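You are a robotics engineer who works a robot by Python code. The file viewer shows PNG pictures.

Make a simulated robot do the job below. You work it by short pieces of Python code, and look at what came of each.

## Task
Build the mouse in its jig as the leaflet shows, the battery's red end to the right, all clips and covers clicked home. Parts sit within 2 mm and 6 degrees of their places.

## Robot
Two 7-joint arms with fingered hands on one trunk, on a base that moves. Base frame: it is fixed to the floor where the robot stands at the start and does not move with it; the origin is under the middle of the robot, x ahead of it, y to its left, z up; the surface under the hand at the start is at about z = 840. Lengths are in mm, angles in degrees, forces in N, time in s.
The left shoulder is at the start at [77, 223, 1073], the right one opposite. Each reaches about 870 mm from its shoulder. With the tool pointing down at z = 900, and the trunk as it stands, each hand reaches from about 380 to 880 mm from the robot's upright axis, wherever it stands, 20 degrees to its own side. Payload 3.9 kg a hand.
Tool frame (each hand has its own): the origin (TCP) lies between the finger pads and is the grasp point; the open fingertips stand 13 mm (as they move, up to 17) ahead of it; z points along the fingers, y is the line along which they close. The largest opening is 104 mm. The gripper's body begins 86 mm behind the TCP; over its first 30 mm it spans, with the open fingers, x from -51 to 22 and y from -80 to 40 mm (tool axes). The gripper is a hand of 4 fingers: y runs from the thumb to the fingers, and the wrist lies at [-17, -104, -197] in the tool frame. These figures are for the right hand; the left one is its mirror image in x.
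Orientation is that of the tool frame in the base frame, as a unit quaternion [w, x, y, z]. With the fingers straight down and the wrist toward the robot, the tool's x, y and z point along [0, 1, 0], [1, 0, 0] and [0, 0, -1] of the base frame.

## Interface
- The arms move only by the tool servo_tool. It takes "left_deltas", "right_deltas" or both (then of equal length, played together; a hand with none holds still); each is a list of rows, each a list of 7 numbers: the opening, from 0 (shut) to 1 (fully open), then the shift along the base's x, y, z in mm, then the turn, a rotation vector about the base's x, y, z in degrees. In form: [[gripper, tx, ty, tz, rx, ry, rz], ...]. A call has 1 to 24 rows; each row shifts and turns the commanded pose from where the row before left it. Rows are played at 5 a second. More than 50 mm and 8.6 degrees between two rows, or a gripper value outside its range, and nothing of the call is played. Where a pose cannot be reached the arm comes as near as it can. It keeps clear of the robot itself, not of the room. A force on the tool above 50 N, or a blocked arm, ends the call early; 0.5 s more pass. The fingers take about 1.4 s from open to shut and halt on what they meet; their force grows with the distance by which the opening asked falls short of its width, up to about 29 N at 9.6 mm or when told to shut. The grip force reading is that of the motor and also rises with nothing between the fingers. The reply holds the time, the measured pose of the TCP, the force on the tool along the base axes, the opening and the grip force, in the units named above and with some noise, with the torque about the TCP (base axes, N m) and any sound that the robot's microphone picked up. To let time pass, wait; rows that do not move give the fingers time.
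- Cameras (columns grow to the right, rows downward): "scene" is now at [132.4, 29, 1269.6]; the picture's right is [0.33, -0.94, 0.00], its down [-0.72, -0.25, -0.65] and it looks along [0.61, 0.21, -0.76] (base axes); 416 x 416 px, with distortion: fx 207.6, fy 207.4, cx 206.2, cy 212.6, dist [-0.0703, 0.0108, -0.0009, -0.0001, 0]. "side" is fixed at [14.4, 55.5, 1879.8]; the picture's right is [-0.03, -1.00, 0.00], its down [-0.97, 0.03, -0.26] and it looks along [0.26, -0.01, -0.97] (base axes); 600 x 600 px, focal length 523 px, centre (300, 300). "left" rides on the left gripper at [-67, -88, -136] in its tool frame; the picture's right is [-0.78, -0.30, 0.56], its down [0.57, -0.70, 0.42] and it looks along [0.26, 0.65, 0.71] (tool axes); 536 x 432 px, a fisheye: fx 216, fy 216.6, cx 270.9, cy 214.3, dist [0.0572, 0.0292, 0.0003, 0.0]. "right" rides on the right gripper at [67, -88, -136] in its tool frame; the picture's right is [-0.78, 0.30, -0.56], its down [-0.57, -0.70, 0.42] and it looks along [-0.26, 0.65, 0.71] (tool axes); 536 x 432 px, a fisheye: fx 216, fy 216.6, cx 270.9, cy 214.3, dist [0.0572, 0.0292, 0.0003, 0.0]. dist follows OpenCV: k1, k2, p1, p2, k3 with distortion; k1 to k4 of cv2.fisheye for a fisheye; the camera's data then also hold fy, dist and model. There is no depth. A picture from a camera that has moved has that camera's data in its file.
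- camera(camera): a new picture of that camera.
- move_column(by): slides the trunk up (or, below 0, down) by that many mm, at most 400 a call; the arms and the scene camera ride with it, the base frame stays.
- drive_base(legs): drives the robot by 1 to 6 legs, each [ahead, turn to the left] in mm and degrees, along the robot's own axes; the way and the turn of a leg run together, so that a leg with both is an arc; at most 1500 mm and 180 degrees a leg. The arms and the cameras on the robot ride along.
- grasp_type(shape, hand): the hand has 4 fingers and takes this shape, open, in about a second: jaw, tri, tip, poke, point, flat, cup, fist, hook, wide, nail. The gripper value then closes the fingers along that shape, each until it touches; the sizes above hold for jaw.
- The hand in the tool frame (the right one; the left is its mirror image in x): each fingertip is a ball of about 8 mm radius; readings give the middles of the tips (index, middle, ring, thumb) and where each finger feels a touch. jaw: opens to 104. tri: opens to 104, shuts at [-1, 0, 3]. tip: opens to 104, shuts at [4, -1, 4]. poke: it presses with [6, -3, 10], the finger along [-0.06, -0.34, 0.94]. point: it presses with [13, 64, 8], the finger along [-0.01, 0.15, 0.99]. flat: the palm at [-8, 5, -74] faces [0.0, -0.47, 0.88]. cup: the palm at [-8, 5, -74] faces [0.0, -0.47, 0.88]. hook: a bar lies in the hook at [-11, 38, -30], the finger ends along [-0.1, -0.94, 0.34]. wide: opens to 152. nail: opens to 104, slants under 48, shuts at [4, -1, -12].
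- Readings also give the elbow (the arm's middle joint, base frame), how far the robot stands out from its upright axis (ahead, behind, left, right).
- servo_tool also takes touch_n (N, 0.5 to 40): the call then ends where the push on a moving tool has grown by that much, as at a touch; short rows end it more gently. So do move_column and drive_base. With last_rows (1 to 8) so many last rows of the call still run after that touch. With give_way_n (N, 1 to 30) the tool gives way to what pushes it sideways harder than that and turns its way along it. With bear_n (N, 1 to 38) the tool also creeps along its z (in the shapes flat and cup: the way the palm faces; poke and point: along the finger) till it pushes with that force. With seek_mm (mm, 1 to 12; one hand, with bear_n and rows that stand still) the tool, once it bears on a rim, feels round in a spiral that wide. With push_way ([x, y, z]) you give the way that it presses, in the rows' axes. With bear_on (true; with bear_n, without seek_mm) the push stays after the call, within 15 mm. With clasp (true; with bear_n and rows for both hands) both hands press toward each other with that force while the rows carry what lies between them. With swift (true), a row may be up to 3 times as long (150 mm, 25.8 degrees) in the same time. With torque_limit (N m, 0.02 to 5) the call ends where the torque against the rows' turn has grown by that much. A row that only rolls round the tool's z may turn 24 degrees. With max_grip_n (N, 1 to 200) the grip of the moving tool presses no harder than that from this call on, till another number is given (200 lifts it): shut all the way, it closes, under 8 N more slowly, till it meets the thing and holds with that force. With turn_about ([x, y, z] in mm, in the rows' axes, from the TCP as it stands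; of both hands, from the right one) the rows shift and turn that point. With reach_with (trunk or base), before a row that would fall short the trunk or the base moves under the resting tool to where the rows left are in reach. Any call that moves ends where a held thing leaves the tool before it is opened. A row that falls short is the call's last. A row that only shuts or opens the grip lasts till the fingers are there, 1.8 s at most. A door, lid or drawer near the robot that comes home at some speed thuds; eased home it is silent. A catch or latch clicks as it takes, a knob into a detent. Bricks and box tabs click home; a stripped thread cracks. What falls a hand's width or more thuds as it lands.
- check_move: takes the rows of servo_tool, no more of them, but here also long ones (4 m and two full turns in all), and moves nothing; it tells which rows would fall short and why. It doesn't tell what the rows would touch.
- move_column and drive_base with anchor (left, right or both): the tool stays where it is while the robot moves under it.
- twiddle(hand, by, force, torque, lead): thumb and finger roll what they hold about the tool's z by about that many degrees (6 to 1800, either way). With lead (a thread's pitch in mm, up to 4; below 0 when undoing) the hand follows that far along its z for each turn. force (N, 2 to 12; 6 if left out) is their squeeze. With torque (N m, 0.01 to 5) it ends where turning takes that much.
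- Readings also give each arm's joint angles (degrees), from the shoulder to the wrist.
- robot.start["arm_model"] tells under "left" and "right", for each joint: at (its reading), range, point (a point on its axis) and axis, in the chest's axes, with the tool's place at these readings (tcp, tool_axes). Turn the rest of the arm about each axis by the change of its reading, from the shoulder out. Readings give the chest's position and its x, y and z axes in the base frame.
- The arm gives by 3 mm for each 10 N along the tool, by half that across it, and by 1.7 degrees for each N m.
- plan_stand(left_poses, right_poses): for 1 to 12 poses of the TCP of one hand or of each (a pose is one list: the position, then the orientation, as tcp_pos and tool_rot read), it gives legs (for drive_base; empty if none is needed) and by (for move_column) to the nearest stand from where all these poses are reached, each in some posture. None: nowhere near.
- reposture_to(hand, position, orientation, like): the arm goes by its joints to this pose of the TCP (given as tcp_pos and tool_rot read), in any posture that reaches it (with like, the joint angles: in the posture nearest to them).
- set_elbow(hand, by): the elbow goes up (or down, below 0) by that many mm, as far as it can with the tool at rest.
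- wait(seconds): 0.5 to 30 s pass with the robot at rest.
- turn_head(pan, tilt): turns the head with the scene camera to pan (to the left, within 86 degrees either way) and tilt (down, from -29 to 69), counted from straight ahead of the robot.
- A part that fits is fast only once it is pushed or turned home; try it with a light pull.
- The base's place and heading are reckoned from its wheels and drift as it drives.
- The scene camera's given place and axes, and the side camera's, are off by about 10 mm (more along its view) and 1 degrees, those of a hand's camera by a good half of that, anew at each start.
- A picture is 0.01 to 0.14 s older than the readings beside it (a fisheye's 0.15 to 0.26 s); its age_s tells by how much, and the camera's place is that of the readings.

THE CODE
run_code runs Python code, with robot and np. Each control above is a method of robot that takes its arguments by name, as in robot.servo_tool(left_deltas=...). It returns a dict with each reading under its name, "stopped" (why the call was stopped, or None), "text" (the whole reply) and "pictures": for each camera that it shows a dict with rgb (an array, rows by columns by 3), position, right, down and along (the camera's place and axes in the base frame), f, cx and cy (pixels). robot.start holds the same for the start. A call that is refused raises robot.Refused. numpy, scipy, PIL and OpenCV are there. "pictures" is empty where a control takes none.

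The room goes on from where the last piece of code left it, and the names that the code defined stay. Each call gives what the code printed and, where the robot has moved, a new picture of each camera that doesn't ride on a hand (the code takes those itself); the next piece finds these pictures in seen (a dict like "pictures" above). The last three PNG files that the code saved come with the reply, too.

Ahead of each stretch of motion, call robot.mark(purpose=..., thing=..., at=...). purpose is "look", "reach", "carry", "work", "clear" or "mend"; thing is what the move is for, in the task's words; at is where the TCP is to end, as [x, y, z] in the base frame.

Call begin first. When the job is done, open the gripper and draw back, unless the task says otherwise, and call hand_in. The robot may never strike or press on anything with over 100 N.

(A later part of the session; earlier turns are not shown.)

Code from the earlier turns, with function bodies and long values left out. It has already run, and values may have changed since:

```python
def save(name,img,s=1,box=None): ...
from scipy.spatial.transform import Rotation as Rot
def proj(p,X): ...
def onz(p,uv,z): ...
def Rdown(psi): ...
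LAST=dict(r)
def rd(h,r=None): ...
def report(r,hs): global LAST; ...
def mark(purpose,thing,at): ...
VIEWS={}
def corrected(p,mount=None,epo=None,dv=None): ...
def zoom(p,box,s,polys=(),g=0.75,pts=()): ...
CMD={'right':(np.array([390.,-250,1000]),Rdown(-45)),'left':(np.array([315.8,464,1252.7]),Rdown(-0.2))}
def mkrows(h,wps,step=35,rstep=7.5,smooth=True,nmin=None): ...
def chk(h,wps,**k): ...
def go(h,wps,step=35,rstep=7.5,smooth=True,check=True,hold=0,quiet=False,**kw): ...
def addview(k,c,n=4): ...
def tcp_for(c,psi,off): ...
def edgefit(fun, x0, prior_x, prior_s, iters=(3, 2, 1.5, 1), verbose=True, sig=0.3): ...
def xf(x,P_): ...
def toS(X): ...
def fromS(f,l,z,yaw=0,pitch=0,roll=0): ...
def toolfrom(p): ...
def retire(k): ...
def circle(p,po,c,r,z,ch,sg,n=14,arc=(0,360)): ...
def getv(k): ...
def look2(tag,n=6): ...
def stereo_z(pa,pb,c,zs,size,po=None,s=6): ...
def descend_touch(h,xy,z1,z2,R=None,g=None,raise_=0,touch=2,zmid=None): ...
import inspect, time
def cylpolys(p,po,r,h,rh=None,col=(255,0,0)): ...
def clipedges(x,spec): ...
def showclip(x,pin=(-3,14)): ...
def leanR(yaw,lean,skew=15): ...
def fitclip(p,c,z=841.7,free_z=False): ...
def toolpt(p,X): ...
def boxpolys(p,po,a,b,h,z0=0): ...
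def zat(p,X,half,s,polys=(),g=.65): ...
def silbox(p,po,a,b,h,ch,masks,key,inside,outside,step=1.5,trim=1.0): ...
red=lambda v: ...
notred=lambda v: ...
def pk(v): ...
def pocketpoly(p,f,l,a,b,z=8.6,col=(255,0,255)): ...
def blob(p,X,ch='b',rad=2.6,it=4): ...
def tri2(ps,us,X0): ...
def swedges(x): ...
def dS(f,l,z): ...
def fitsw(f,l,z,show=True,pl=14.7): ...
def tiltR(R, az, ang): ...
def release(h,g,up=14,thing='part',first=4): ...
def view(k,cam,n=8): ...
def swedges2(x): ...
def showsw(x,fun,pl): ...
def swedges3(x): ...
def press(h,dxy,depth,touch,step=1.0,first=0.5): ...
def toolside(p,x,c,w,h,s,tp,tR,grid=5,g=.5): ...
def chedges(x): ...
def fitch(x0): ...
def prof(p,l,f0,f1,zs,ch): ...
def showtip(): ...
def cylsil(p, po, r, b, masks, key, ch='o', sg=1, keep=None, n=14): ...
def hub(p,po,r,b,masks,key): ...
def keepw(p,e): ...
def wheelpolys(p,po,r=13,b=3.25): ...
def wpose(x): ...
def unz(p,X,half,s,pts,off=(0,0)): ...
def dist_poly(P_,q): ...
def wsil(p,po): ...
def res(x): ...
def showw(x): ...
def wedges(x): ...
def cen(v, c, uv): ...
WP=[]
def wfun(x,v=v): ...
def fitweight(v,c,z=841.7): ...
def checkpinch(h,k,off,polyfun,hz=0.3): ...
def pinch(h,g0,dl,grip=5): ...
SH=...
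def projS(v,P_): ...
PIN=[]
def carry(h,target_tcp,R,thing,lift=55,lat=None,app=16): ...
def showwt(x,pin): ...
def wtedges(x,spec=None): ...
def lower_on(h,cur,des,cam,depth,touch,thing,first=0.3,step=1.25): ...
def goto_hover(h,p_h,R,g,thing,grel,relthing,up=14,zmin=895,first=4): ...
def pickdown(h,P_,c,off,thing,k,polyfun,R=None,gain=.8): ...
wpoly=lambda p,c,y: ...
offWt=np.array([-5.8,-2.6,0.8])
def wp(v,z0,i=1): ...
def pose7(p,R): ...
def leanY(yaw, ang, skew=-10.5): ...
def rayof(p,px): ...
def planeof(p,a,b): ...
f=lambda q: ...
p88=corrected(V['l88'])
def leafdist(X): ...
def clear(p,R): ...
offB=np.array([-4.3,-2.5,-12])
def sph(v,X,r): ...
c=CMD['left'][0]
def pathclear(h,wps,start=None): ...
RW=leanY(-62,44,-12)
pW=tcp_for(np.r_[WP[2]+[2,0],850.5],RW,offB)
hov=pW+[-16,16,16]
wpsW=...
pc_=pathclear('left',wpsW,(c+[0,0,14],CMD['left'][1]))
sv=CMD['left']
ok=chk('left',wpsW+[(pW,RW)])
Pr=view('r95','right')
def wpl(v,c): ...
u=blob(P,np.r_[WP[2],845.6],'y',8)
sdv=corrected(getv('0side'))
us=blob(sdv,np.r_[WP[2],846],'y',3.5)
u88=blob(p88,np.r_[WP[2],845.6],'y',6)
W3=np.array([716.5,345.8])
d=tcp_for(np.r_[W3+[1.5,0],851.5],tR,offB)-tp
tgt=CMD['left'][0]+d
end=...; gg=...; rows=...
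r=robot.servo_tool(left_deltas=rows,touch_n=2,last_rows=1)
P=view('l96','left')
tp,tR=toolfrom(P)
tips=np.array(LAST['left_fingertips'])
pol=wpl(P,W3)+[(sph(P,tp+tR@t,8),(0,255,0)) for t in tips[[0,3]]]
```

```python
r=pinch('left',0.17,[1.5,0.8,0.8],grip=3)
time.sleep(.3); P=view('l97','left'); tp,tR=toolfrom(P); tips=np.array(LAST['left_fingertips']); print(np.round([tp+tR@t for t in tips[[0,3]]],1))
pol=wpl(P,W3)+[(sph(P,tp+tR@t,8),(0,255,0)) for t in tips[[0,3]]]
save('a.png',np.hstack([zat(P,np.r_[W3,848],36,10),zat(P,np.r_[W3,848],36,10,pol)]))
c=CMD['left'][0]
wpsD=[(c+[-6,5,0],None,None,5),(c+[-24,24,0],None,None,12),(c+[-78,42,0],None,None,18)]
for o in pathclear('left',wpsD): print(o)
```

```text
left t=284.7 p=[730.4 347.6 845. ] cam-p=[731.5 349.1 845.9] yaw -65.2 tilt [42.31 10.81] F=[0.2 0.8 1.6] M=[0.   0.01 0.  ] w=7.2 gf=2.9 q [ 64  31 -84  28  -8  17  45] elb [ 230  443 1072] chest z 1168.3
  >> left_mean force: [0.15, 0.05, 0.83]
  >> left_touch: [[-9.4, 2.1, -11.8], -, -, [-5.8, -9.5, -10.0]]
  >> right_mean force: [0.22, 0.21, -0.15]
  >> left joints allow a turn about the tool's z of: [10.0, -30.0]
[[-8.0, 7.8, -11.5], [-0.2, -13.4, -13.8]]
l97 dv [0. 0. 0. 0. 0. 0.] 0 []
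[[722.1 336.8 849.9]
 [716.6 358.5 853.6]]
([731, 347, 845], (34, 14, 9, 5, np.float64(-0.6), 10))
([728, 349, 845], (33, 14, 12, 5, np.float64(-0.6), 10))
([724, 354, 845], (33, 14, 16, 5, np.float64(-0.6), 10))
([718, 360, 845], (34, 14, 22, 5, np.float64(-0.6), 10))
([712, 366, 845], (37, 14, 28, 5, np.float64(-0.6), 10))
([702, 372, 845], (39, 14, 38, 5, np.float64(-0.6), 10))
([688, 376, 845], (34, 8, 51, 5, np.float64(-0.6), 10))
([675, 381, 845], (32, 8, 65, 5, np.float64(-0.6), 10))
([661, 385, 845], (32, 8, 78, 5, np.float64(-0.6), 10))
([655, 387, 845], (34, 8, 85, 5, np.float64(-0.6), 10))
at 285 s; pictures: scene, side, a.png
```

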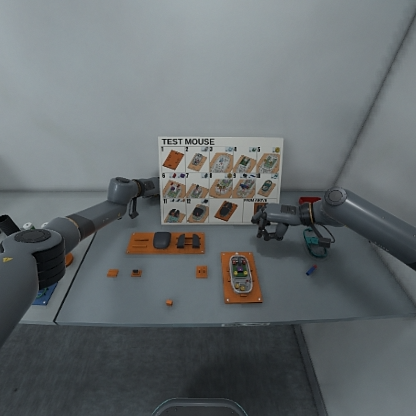

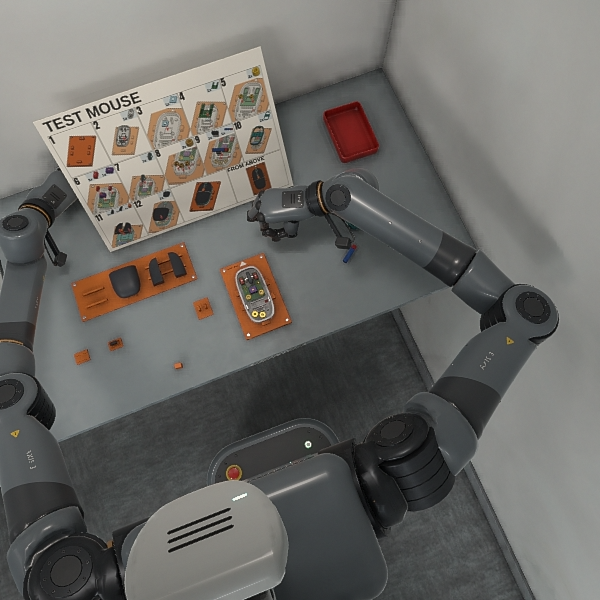

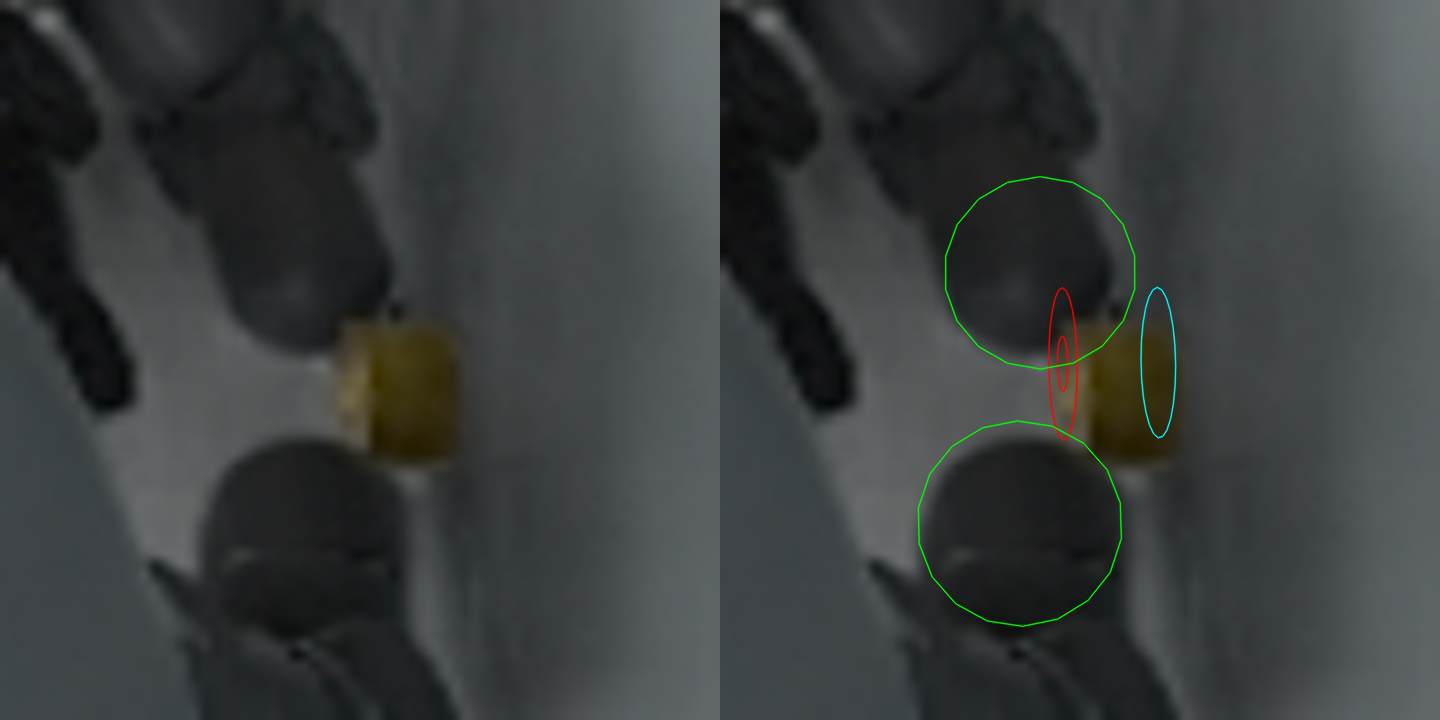

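```python
c=CMD['left'][0]
wpsD=[(c+[-6,3,-0.6],None,None,5),(c+[-26,22,-0.8],None,None,12),(c+[-82,42,-0.8],None,None,18)]
mark('work','third brass weight, away from the wall',wpsD[-1][0]); r=go('left',wpsD,hold=2)
time.sleep(.3); P=view('l98','left'); tp,tR=toolfrom(P); tips=np.array(LAST['left_fingertips']); bb=np.array([tp+tR@t for t in tips[[0,3]]]); print(np.round(bb,1))
Wn=bb.mean(0)[:2]+[-2.5,-0.5]
pol=wpl(P,Wn)+[(sph(P,tp+tR@t,8),(0,255,0)) for t in tips[[0,3]]]
save('a.png',np.hstack([zat(P,np.r_[Wn,848],36,10),zat(P,np.r_[Wn,848],36,10,pol)]))
```

```text
left t=287.2 p=[646.  389.5 844.8] cam-p=[646.5 389.8 846.9] yaw -65.1 tilt [42.23 10.82] F=[1.4 0.6 3.2] M=[ 0.    0.03 -0.02] w=6.0 gf=3.0 q [ 54  56 -78  67 -15   4  47] elb [ 171  560 1090] chest z 1168.3
  >> left_mean force: [0.73, -0.57, 2.26]
  >> left_touch: [[-7.7, 2.0, -11.1], -, -, [-4.5, -8.3, -9.9]]
  >> right_mean force: [-0.32, -0.45, -0.27]
  >> left joints allow a turn about the tool's z of: [110.0, -200.0]
   cmd [650.6 387.4 844.3] out [479.0, 549.0]
l98 dv [-0.54 -0.22 -1.39 -0.05 -0.03 -0.03] 44 []
[[635.8 377.  851.1]
 [632.1 398.8 853. ]]
at 287 s; pictures: scene, side, a.png
```

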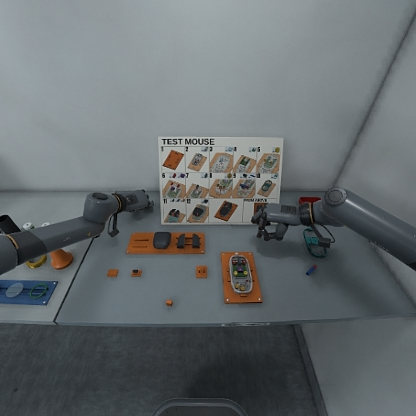

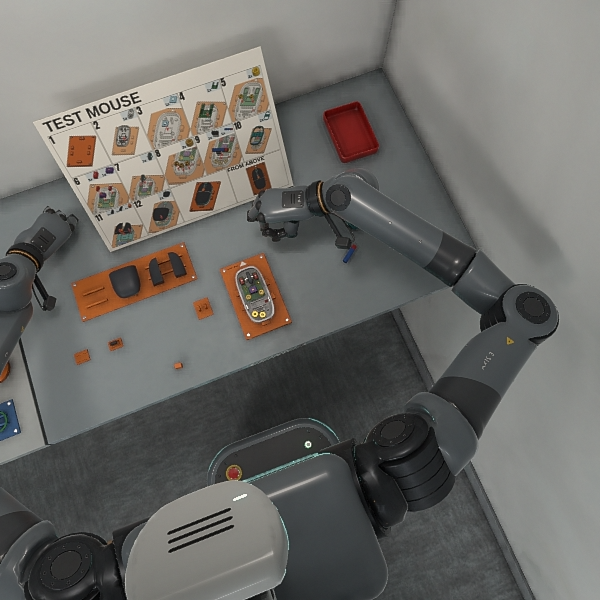

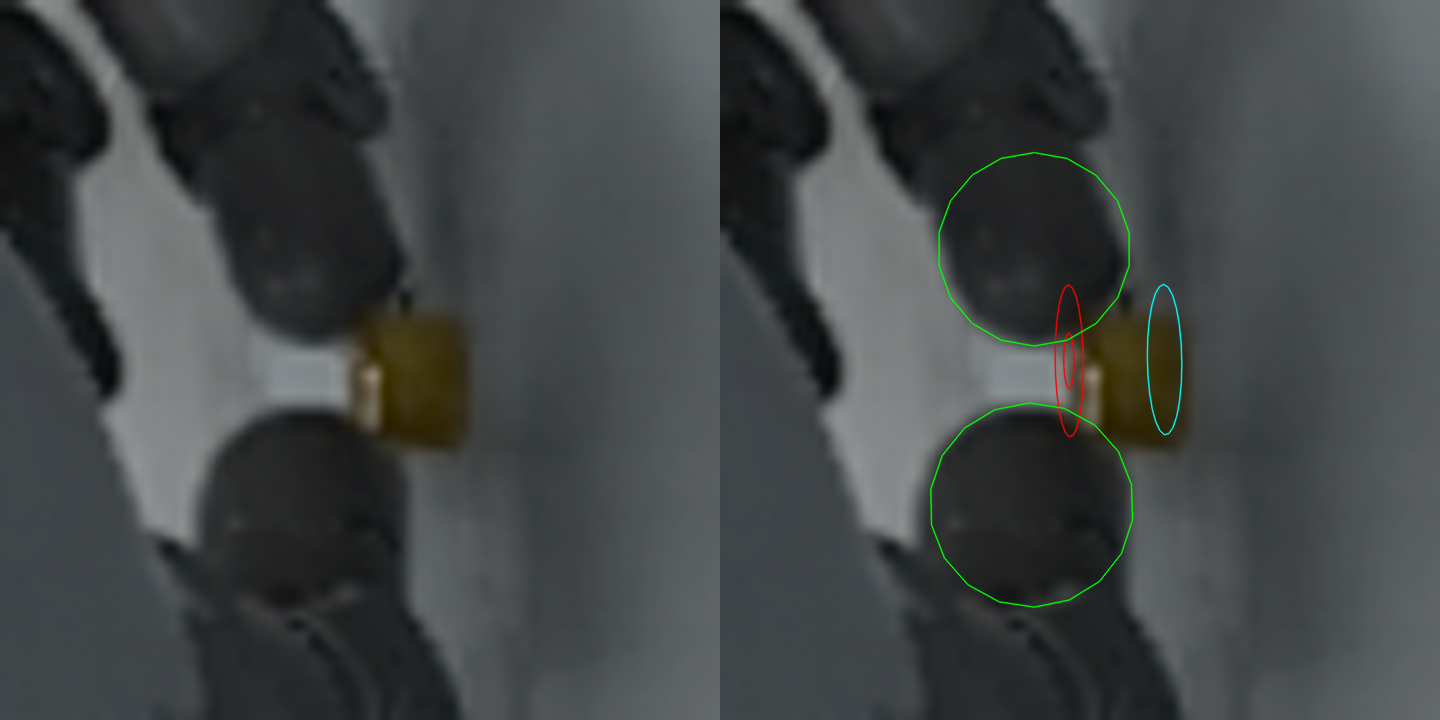

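```python
Wn=np.array([632.5,389.5]); c=CMD['left'][0]; R0=CMD['left'][1]
from scipy.spatial.transform import Slerp
sl=Slerp([0,1],Rot.from_matrix([R0,Rdown(0)])); b0=c+R0@offB
wps=[(c+[0,0,0.2],None,0.12),(c+[0,0,7],None,0.2)]
bend=np.r_[Wn+[1.5,-1.5],866]
for t in np.linspace(0,1,11)[1:]:
    R=sl(t).as_matrix(); b=(b0+[0,0,7])*(1-min(1,t*3))+bend*min(1,t*3); wps.append((b-R@offB,R,0.2))
pc_=pathclear('left',wps); print(min(o[1][0] for o in pc_),[o[1][4] for o in pc_],pc_[-1])
assert chk('left',wps,rstep=8.4)
mark('reach','third brass weight',wps[-1][0]); r=go('left',wps,rstep=8.4,hold=3)
P=view('l99','left'); x,im=fitweight(P,Wn); print(x); save('a.png',im); save('b.png',zoom(P,(150,120,400,330),4))
```

```text
34 [np.float64(-1.3), np.float64(2.2), np.float64(6.4), np.float64(8.4), np.float64(10.6), np.float64(12.1), np.float64(12.6), np.float64(13.0), np.float64(13.6), np.float64(14.5), np.float64(15.7), np.float64(17.2), np.float64(17.0)] ([636, 392, 854], (58, 18, 60, 2, np.float64(17.0), 0))
13 rows: every row is in reach
left t=291.2 p=[633.6 395.5 854.2] cam-p=[632.9 395.5 854.5] yaw 0.1 tilt [0.58 0.14] F=[-0.8 -0.1 -1.1] M=[-0.03  0.01  0.  ] w=21.5 gf=0.1 q [  91   51 -120   75   70  -25   67] elb [ 229  499 1217] chest z 1166.1
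  >> left_mean force: [-0.39, -0.02, -0.06]
  >> right_mean force: [-0.08, -0.17, -0.06]
  >> left joints allow a turn about the tool's z of: [10.0, -80.0]
   cmd [636.5 392.3 854. ] out [431.0, 550.0]
l99 dv [ 1.17 -0.26  1.06 -0.02 -0.01  0.01] 8 []
x [635.08 388.51   5.79   6.65   2.  ] 
sd [0.21 0.16 0.12 0.33 0.16]
edges [(10, 10, 0.09), (10, 10, 0.01), (6, 8, 0.13), (10, 10, 0.1)]
[635.08465842 388.51009286   5.79477374   6.64951724   2.00490113]
at 291 s; pictures: scene, side, a.png, b.png
```

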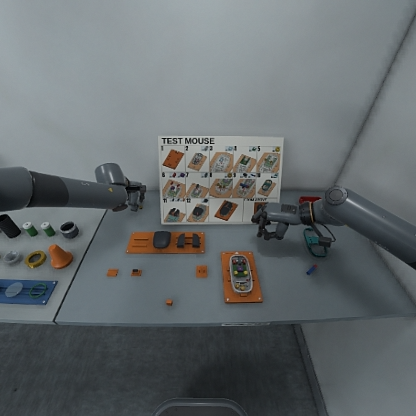

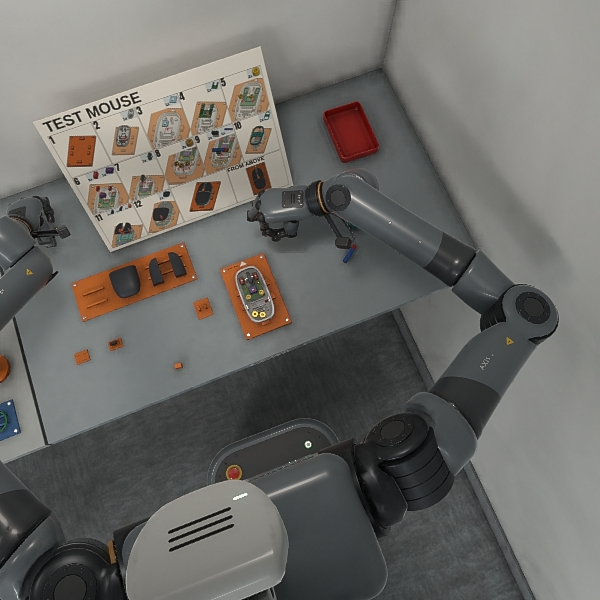

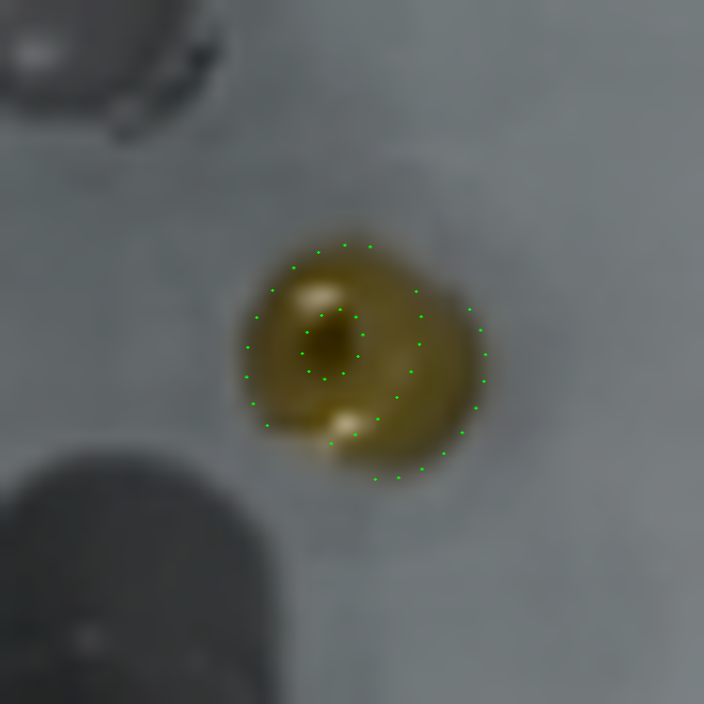

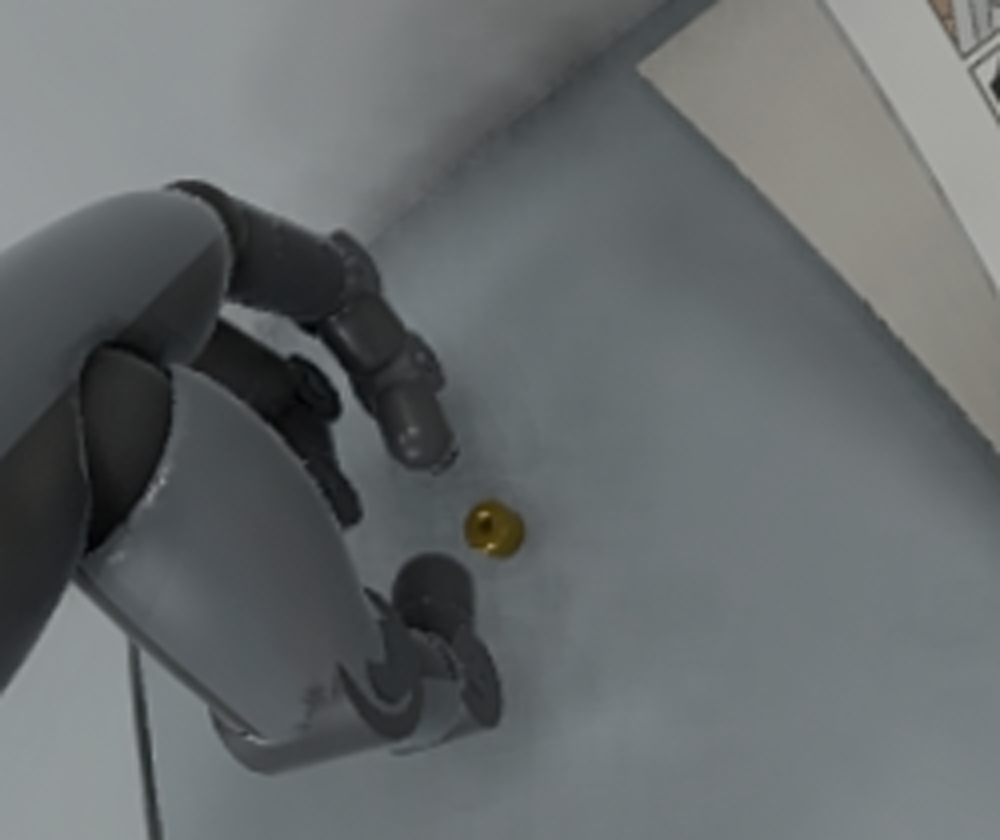

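```python
offP=np.array([-5.0,-2.2,-4.6])
P,pc=pickdown('left',P,np.r_[x[:2],841.7],offP,'third brass weight','l100',wpoly)
x,im=fitweight(P,x[:2]); print('weight - pinch',np.round(x[:2]-pc[:2],2)); save('b.png',im)
```

```text
d [  3.21  -1.73 -18.39]
left t=293.4 p=[637.4 392.2 835.7] cam-p=[638.1 392.8 835.5] yaw 0.1 tilt [0.59 0.22] F=[ 0.  -0.5  1.5] M=[-0.03  0.03  0.04] w=20.4 gf=0.1 q [  88   48 -120   72   69  -24   68] elb [ 233  493 1205] chest z 1166.1
  >> left_touch: [-, -, -, [-5.4, -14.2, -4.0]]
  >> left joints allow a turn about the tool's z of: [10.0, -70.0]
  >> stopped in row 8 (left hand): the force on the tool changed by as much as was asked; the commanded pose now lies on the row's line, as far along as the tool got
  STOPPED: stopped in row 8 (left hand): the force on the tool changed by as much as was asked; the commanded pose now lies on the row's line, as far along as the tool got
pinch [635.9 387.8 840. ] 0.1 [[-9.2, 16.5, -12.1], [0.1, -18.6, -13.5]]
x [634.36 387.86   5.97   6.56   2.02] 
sd [0.21 0.17 0.12 0.3  0.17]
edges [(10, 10, 0.12), (9, 10, 0.02), (7, 8, 0.25), (10, 10, 0.26)]
weight - pinch [-1.5   0.05]
at 293 s; pictures: scene, side, a.png, b.png
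```

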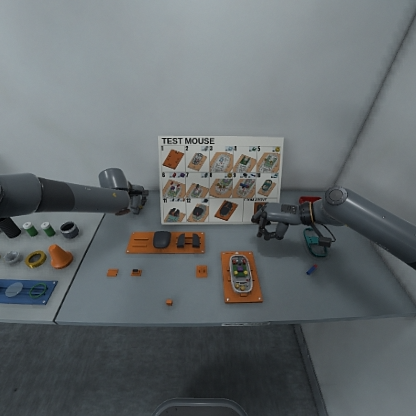

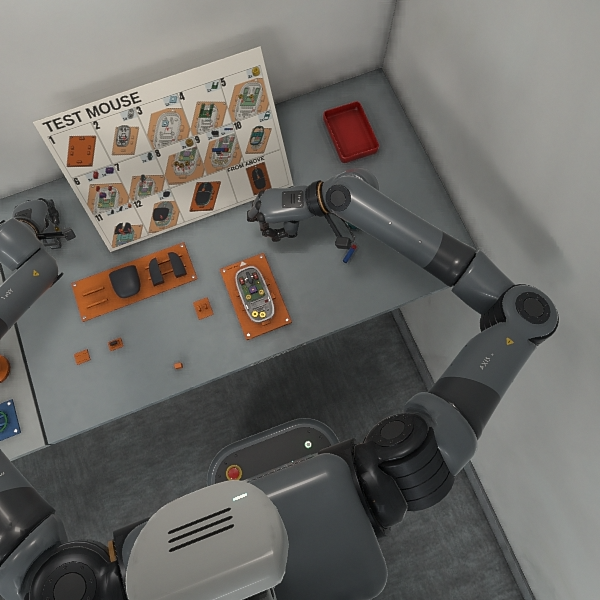

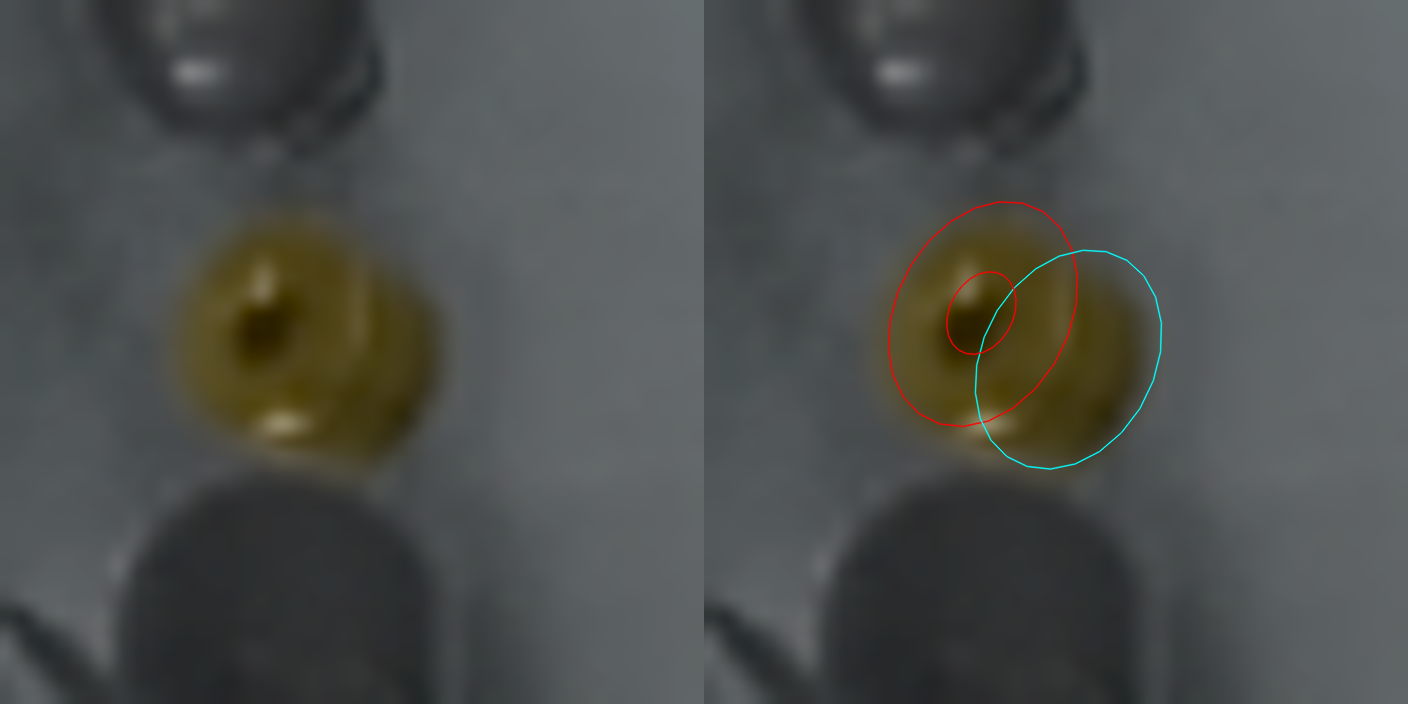

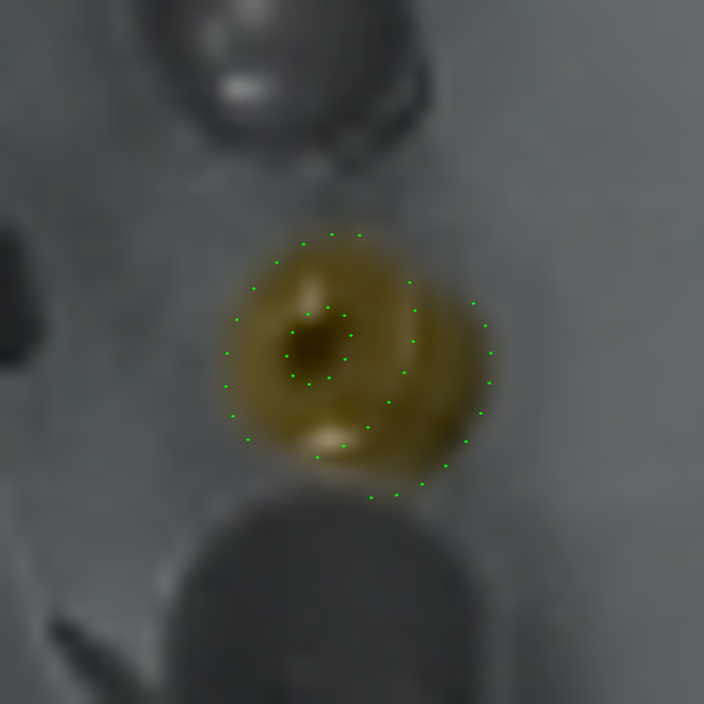

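```python
x,im=fitweight(P,x[:2],z=pc[2]+0.2); dd=x[:2]-pc[:2]; print('weight - pinch',np.round(dd,2))
dl=np.r_[np.clip(dd,-1,1)*0.7,2.6]
r=pinch('left',0.17,dl,grip=5)
c=CMD['left'][0]; mark('carry','third brass weight',c+[0,0,16]); r=go('left',[(c+[0,0,16],None,None,8)],smooth=False,hold=2)
time.sleep(.3); addview('l101','left',8); P=corrected(VIEWS['l101']); retire('l101'); tp,tR=toolfrom(P); wc=tp+tR@np.array(offWt)
save('a.png',np.hstack([zat(P,wc,22,16),zat(P,wc,22,16,cylpolys(P,np.r_[wc,0,0,0],6.05,7.8,2.2))])); print(r['left_fingertips'])
```

```text
x [635.42 388.61   6.02   6.64   2.03] 
sd [0.21 0.17 0.12 0.3  0.16]
edges [(10, 10, 0.09), (9, 10, 0.0), (7, 8, 0.25), (10, 10, 0.2)]
weight - pinch [-0.44  0.8 ]
left t=295.3 p=[636.  392.4 837.6] cam-p=[636.6 393.2 838.1] yaw 0.2 tilt [0.62 0.11] F=[0.7 0.4 0.4] M=[ 0.   -0.02 -0.03] w=6.5 gf=5.0 q [  89   49 -120   72   69  -24   68] elb [ 234  495 1204] chest z 1166.1
  >> left_mean force: [0.24, -0.42, 0.32]
  >> left_touch: [[-6.9, 3.2, -8.2], -, -, [-4.0, -7.0, -8.1]]
  >> right_mean force: [0.01, -0.01, -0.36]
  >> left joints allow a turn about the tool's z of: [10.0, -70.0]
[[-8.5, 9.9, -12.4], [-0.1, -13.8, -12.7]]
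left t=296.3 p=[635.6 393.5 852.5] cam-p=[637.2 393.5 854.4] yaw 0.2 tilt [0.23 0.17] F=[0.3 0.3 0.3] M=[-0.05  0.01  0.02] w=6.6 gf=5.3 q [  90   50 -119   74   72  -26   65] elb [ 231  495 1212] chest z 1166.1
  >> left_mean force: [-0.61, -0.11, 0.12]
  >> left_touch: [[-7.6, 2.7, -6.4], -, -, [-4.7, -7.9, -6.0]]
  >> right_mean force: [-0.25, -0.25, -0.06]
  >> left joints allow a turn about the tool's z of: [10.0, -70.0]
   cmd [638.8 391.5 854.3] out [428.0, 550.0]
[[-8.0, 8.5, -12.5], [10.9, -2.6, -56.7], [30.5, -6.6, -61.6], [-1.3, -13.1, -12.8]]
at 296 s; pictures: scene, side, a.png
```

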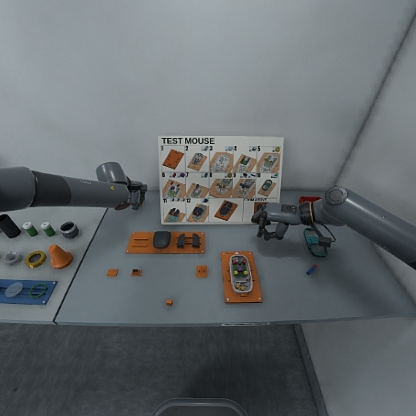

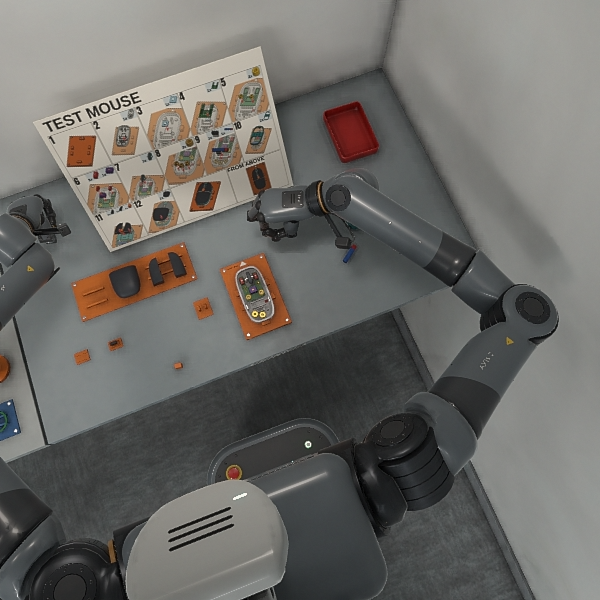

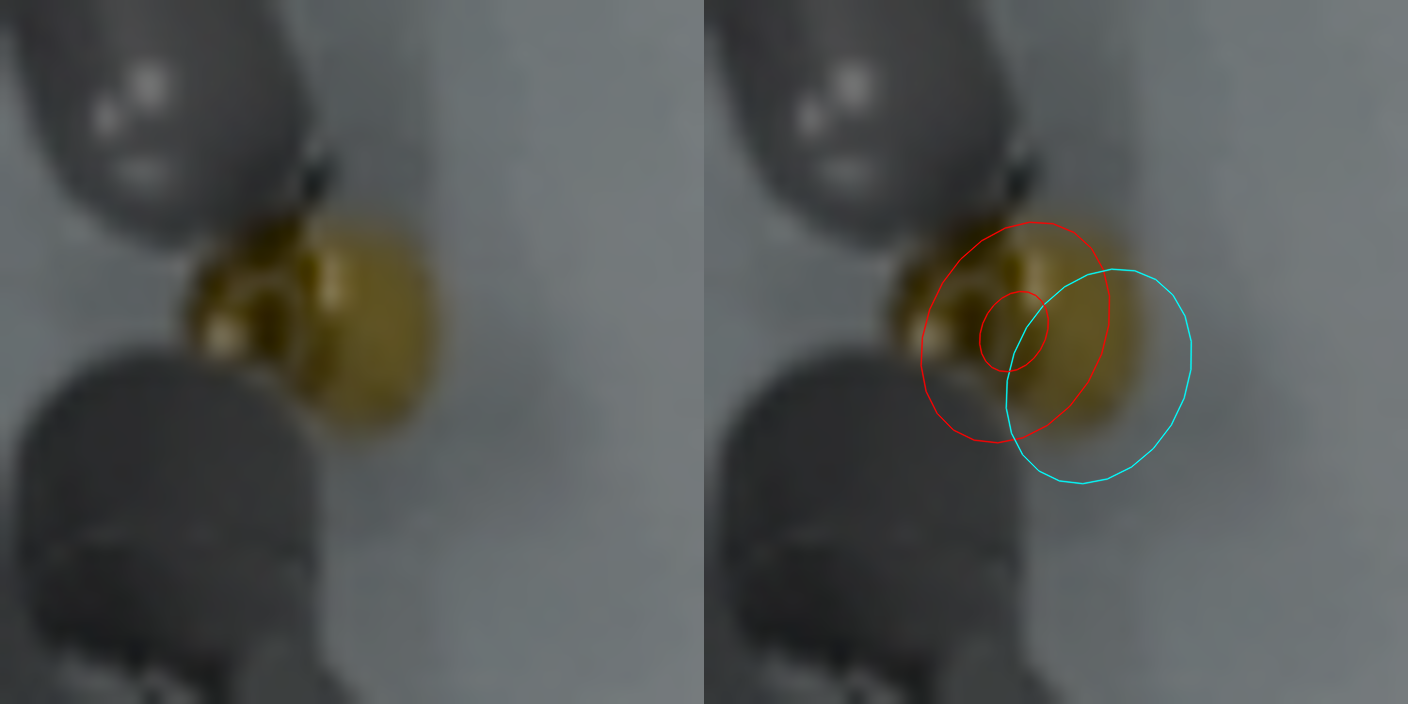

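```python
c=CMD['left'][0]; tgt=np.array([302.97,39.79,863.5])+dS(8.0,-13.45,0)
wps=[(c+[-25,0,22],None),(np.array([530,375,900]),None),(np.r_[tgt[:2]+[18,22],897],None),(tgt+[0,0,14],None),(tgt,None,None,8)]
pc_=pathclear('left',wps); print(min(o[1][0] for o in pc_)); assert chk('left',wps)
mark('carry','third brass weight',tgt); r=go('left',wps,hold=3)
time.sleep(.2); Cl,Cr=look2('102')
tp,tR=toolfrom(Cl); b=toS(tp+tR@np.array(offWt)); print(b)
x=np.r_[b,0,0,6.05,7.8]; showwt(x,PIN[2])
```

```text
46
19 rows: every row is in reach
left t=300.8 p=[309.   28.9 861.8] cam-p=[308.9  28.9 863.9] yaw 0.1 tilt [0.22 0.25] F=[ 0.1 -1.1  0.1] M=[0.03 0.02 0.08] w=6.5 gf=5.4 q [  98   22 -106  118   48  -78  129] elb [ 262  351 1220] chest z 1167.7
  >> left_mean force: [0.13, -0.21, -0.18]
  >> left_touch: [[-7.4, 2.7, -6.1], -, -, [-5.2, -8.6, -5.1]]
  >> right_mean force: [0.0, 0.06, -0.19]
  >> left joints allow a turn about the tool's z of: [180.0, -60.0]
   cmd [311.2  26.5 863.5] out [289.0, 549.0]
l102 dv [ 0.11  0.32 -0.17 -0.05  0.03 -0.01] 51 ['frplate', 'batt', 'frplate2', 'sNL', 'sNR']
r102 dv [ 0.06 -0.01  1.14 -0.13  0.1  -0.1 ] 30 ['sFR', 'sNR', 'tNR']
tie [[-0.15, 0.05, 0.16], [0.35, -0.24, -0.02]] [17, 22, 39, 32, 41, 93] shell [ 0.22  1.03  0.84 -0.47]
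[-39.04 -13.5   13.86]
at 301 s; pictures: scene, side, a.png
```

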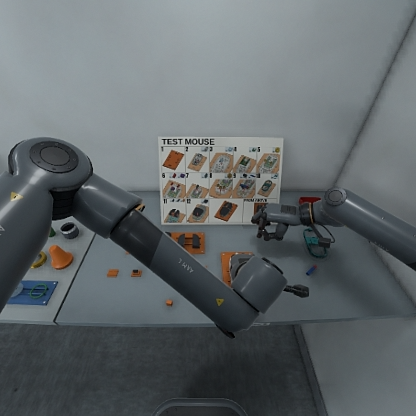

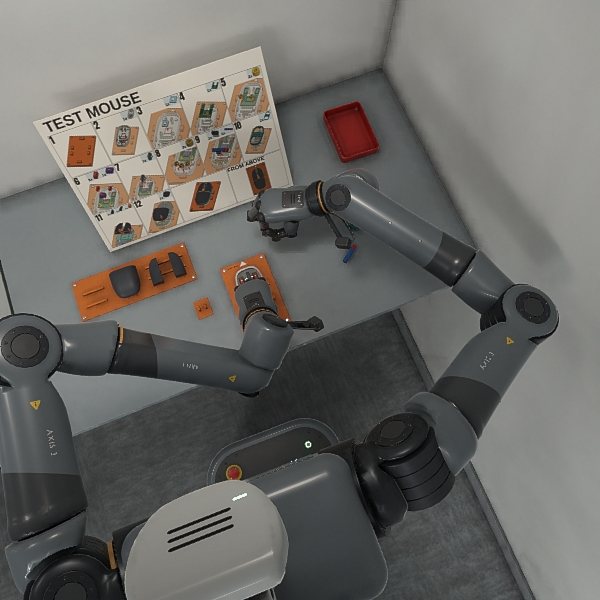

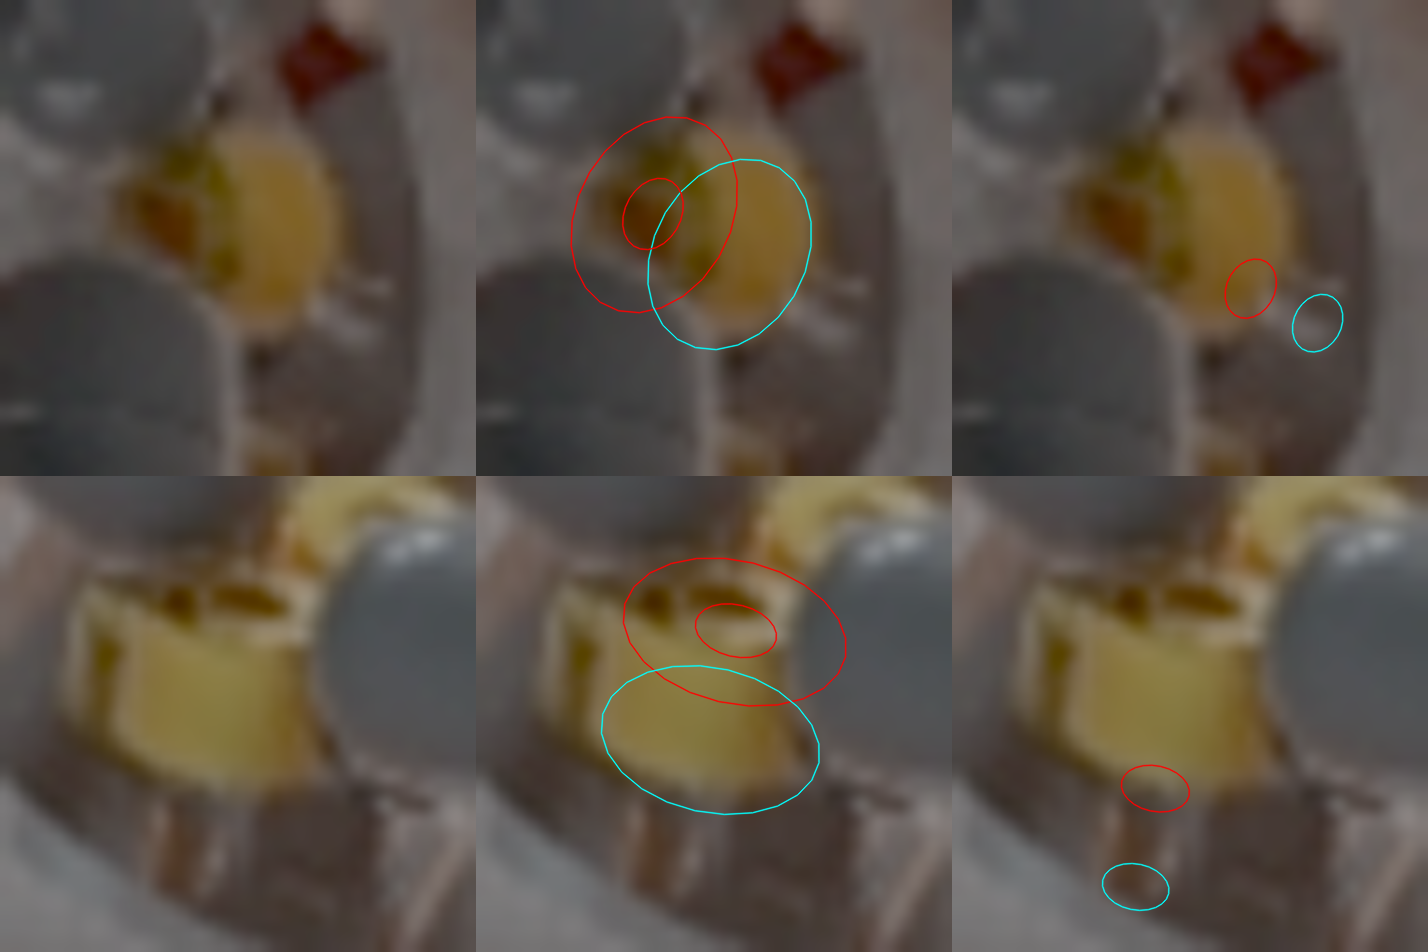

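```python
def w2poly(p): return cylpolys(p,np.r_[xf(SH,[*PIN[1][:2],6.2]),SH[3],0,0],6.05,7.8,2.2,(0,255,0))
def showwt2(x,half=20,s=16):
    po=np.r_[xf(SH,x[:3]),SH[3],x[3],x[4]]; pc_=po.copy(); pc_[:3]=xf(po,[0,0,x[6]/2])
    save('a.png',np.vstack([np.hstack([zat(p,po[:3]+[0,0,1],half,s,g=.55),zat(p,po[:3]+[0,0,1],half,s,cylpolys(p,pc_,x[5],x[6],2.2)+w2poly(p)[:1],g=.55)]) for p in (Cl,Cr)]))
x=np.array([-39.9,-14.6,14.8,0,-17,6.05,7.8]); showwt2(x)
```

```text
at 301 s; pictures: a.png
```

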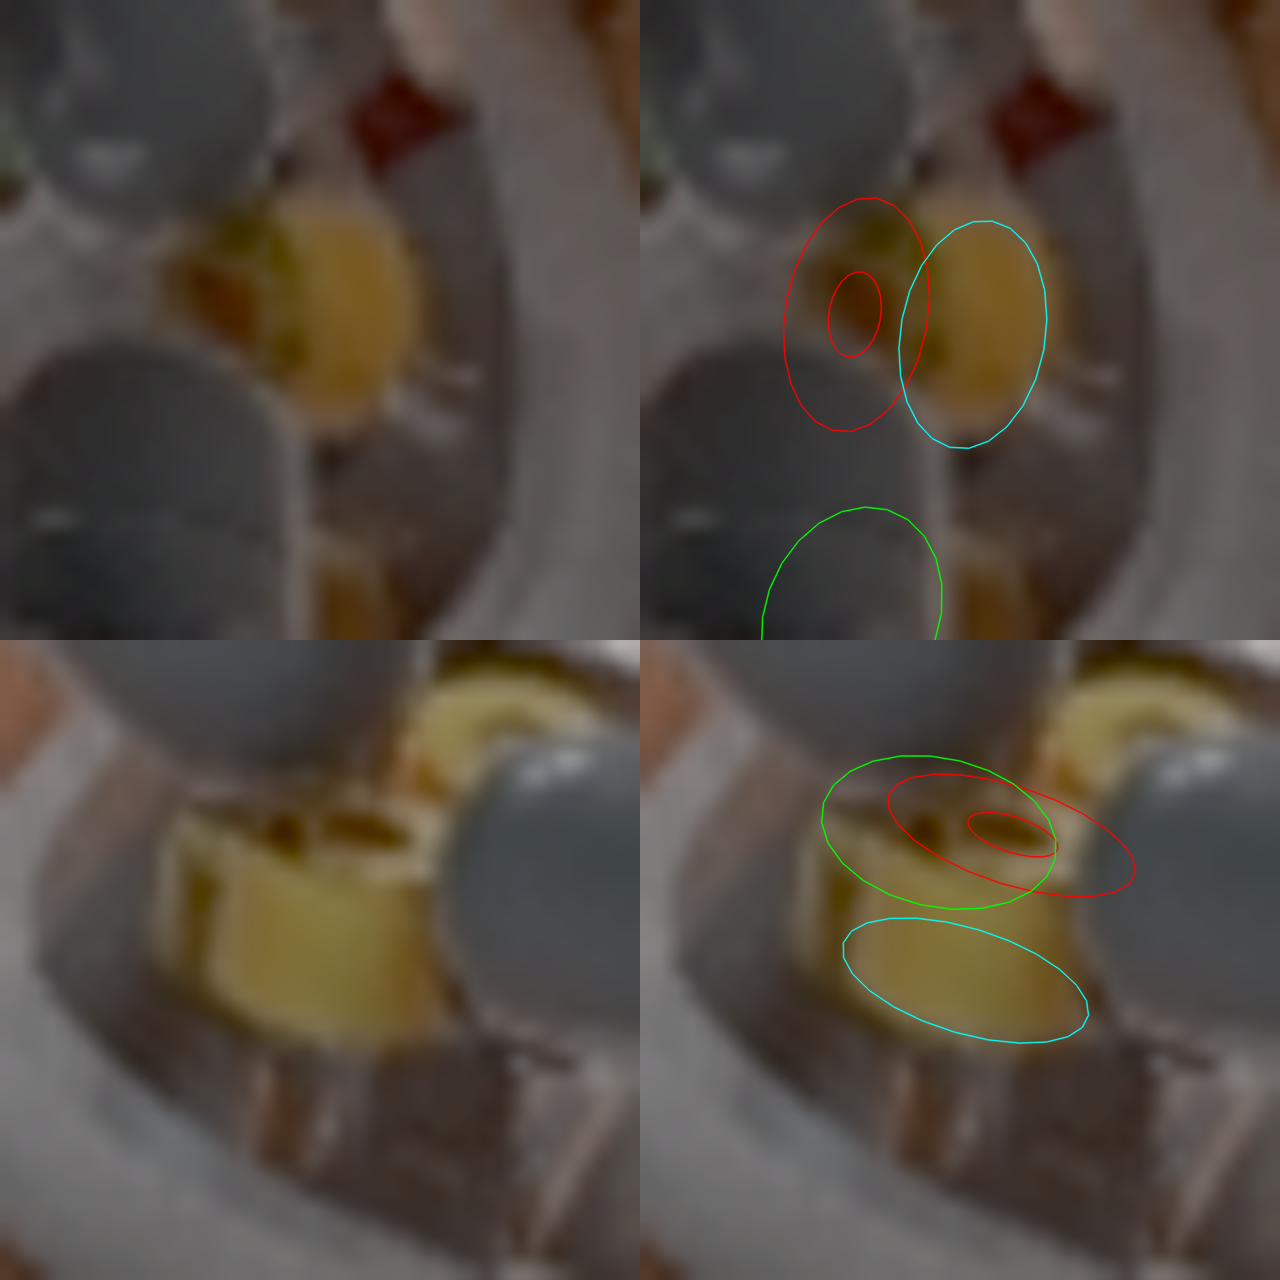

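```python
def wte(x):
    po=np.r_[xf(SH,x[:3]),SH[3],x[3],x[4]]; r,h=x[5],x[6]; out=[]
    azs=[np.degrees(np.arctan2(*(toS(p['position'])-x[:3])[[1,0]])) for p in (Cl,Cr)]
    a=azs[0]
    out+=[circle(Cl,po,(0,0),r,0,'w',-1,12,(a-60,a+95)),circle(Cl,po,(0,0),r,h,'y',1,7,(a-20,a+65)),circle(Cl,po,(0,0),r,h,'w',-1,4,(a+160,a+200))]
    a=azs[1]
    out+=[circle(Cr,po,(0,0),r,0,'y',-1,10,(a-75,a+45)),circle(Cr,po,(0,0),2.2,h,'y',1,10)]
    for s_,z0,z1,p,a,ch in [(-1,.1,.7,Cr,azs[1],'y'),(1,.1,.5,Cl,azs[0],'w')]:
        aa=np.radians(a+90*s_); o=np.array([np.cos(aa),np.sin(aa),0]); q=r*o+np.outer(np.linspace(z0,z1,4)*h,[0,0,1]); out.append((p,xf(po,q),xf(po,q+o),xf(po,q+[0,0,1]),ch,-1))
    return out
x0=np.array([-39.4,-14.8,14.4,0,-17,6.05,7.7]); x=edgefit(wte,x0,x0,np.array([2,2,2,6,6,.15,.3]),iters=(2,1.5,1.2,1)); showwt2(x)
```

```text
x [-39.3  -15.06  15.11  -6.33 -14.5    6.01   7.85] 
sd [0.19 0.23 0.2  1.98 1.78 0.11 0.15]
edges [(12, 12, 0.13), (7, 7, 0.27), (4, 4, 0.06), (10, 10, 0.07), (10, 10, 0.13), (4, 4, 0.07), (4, 4, 0.07)]
at 301 s; pictures: a.png
```

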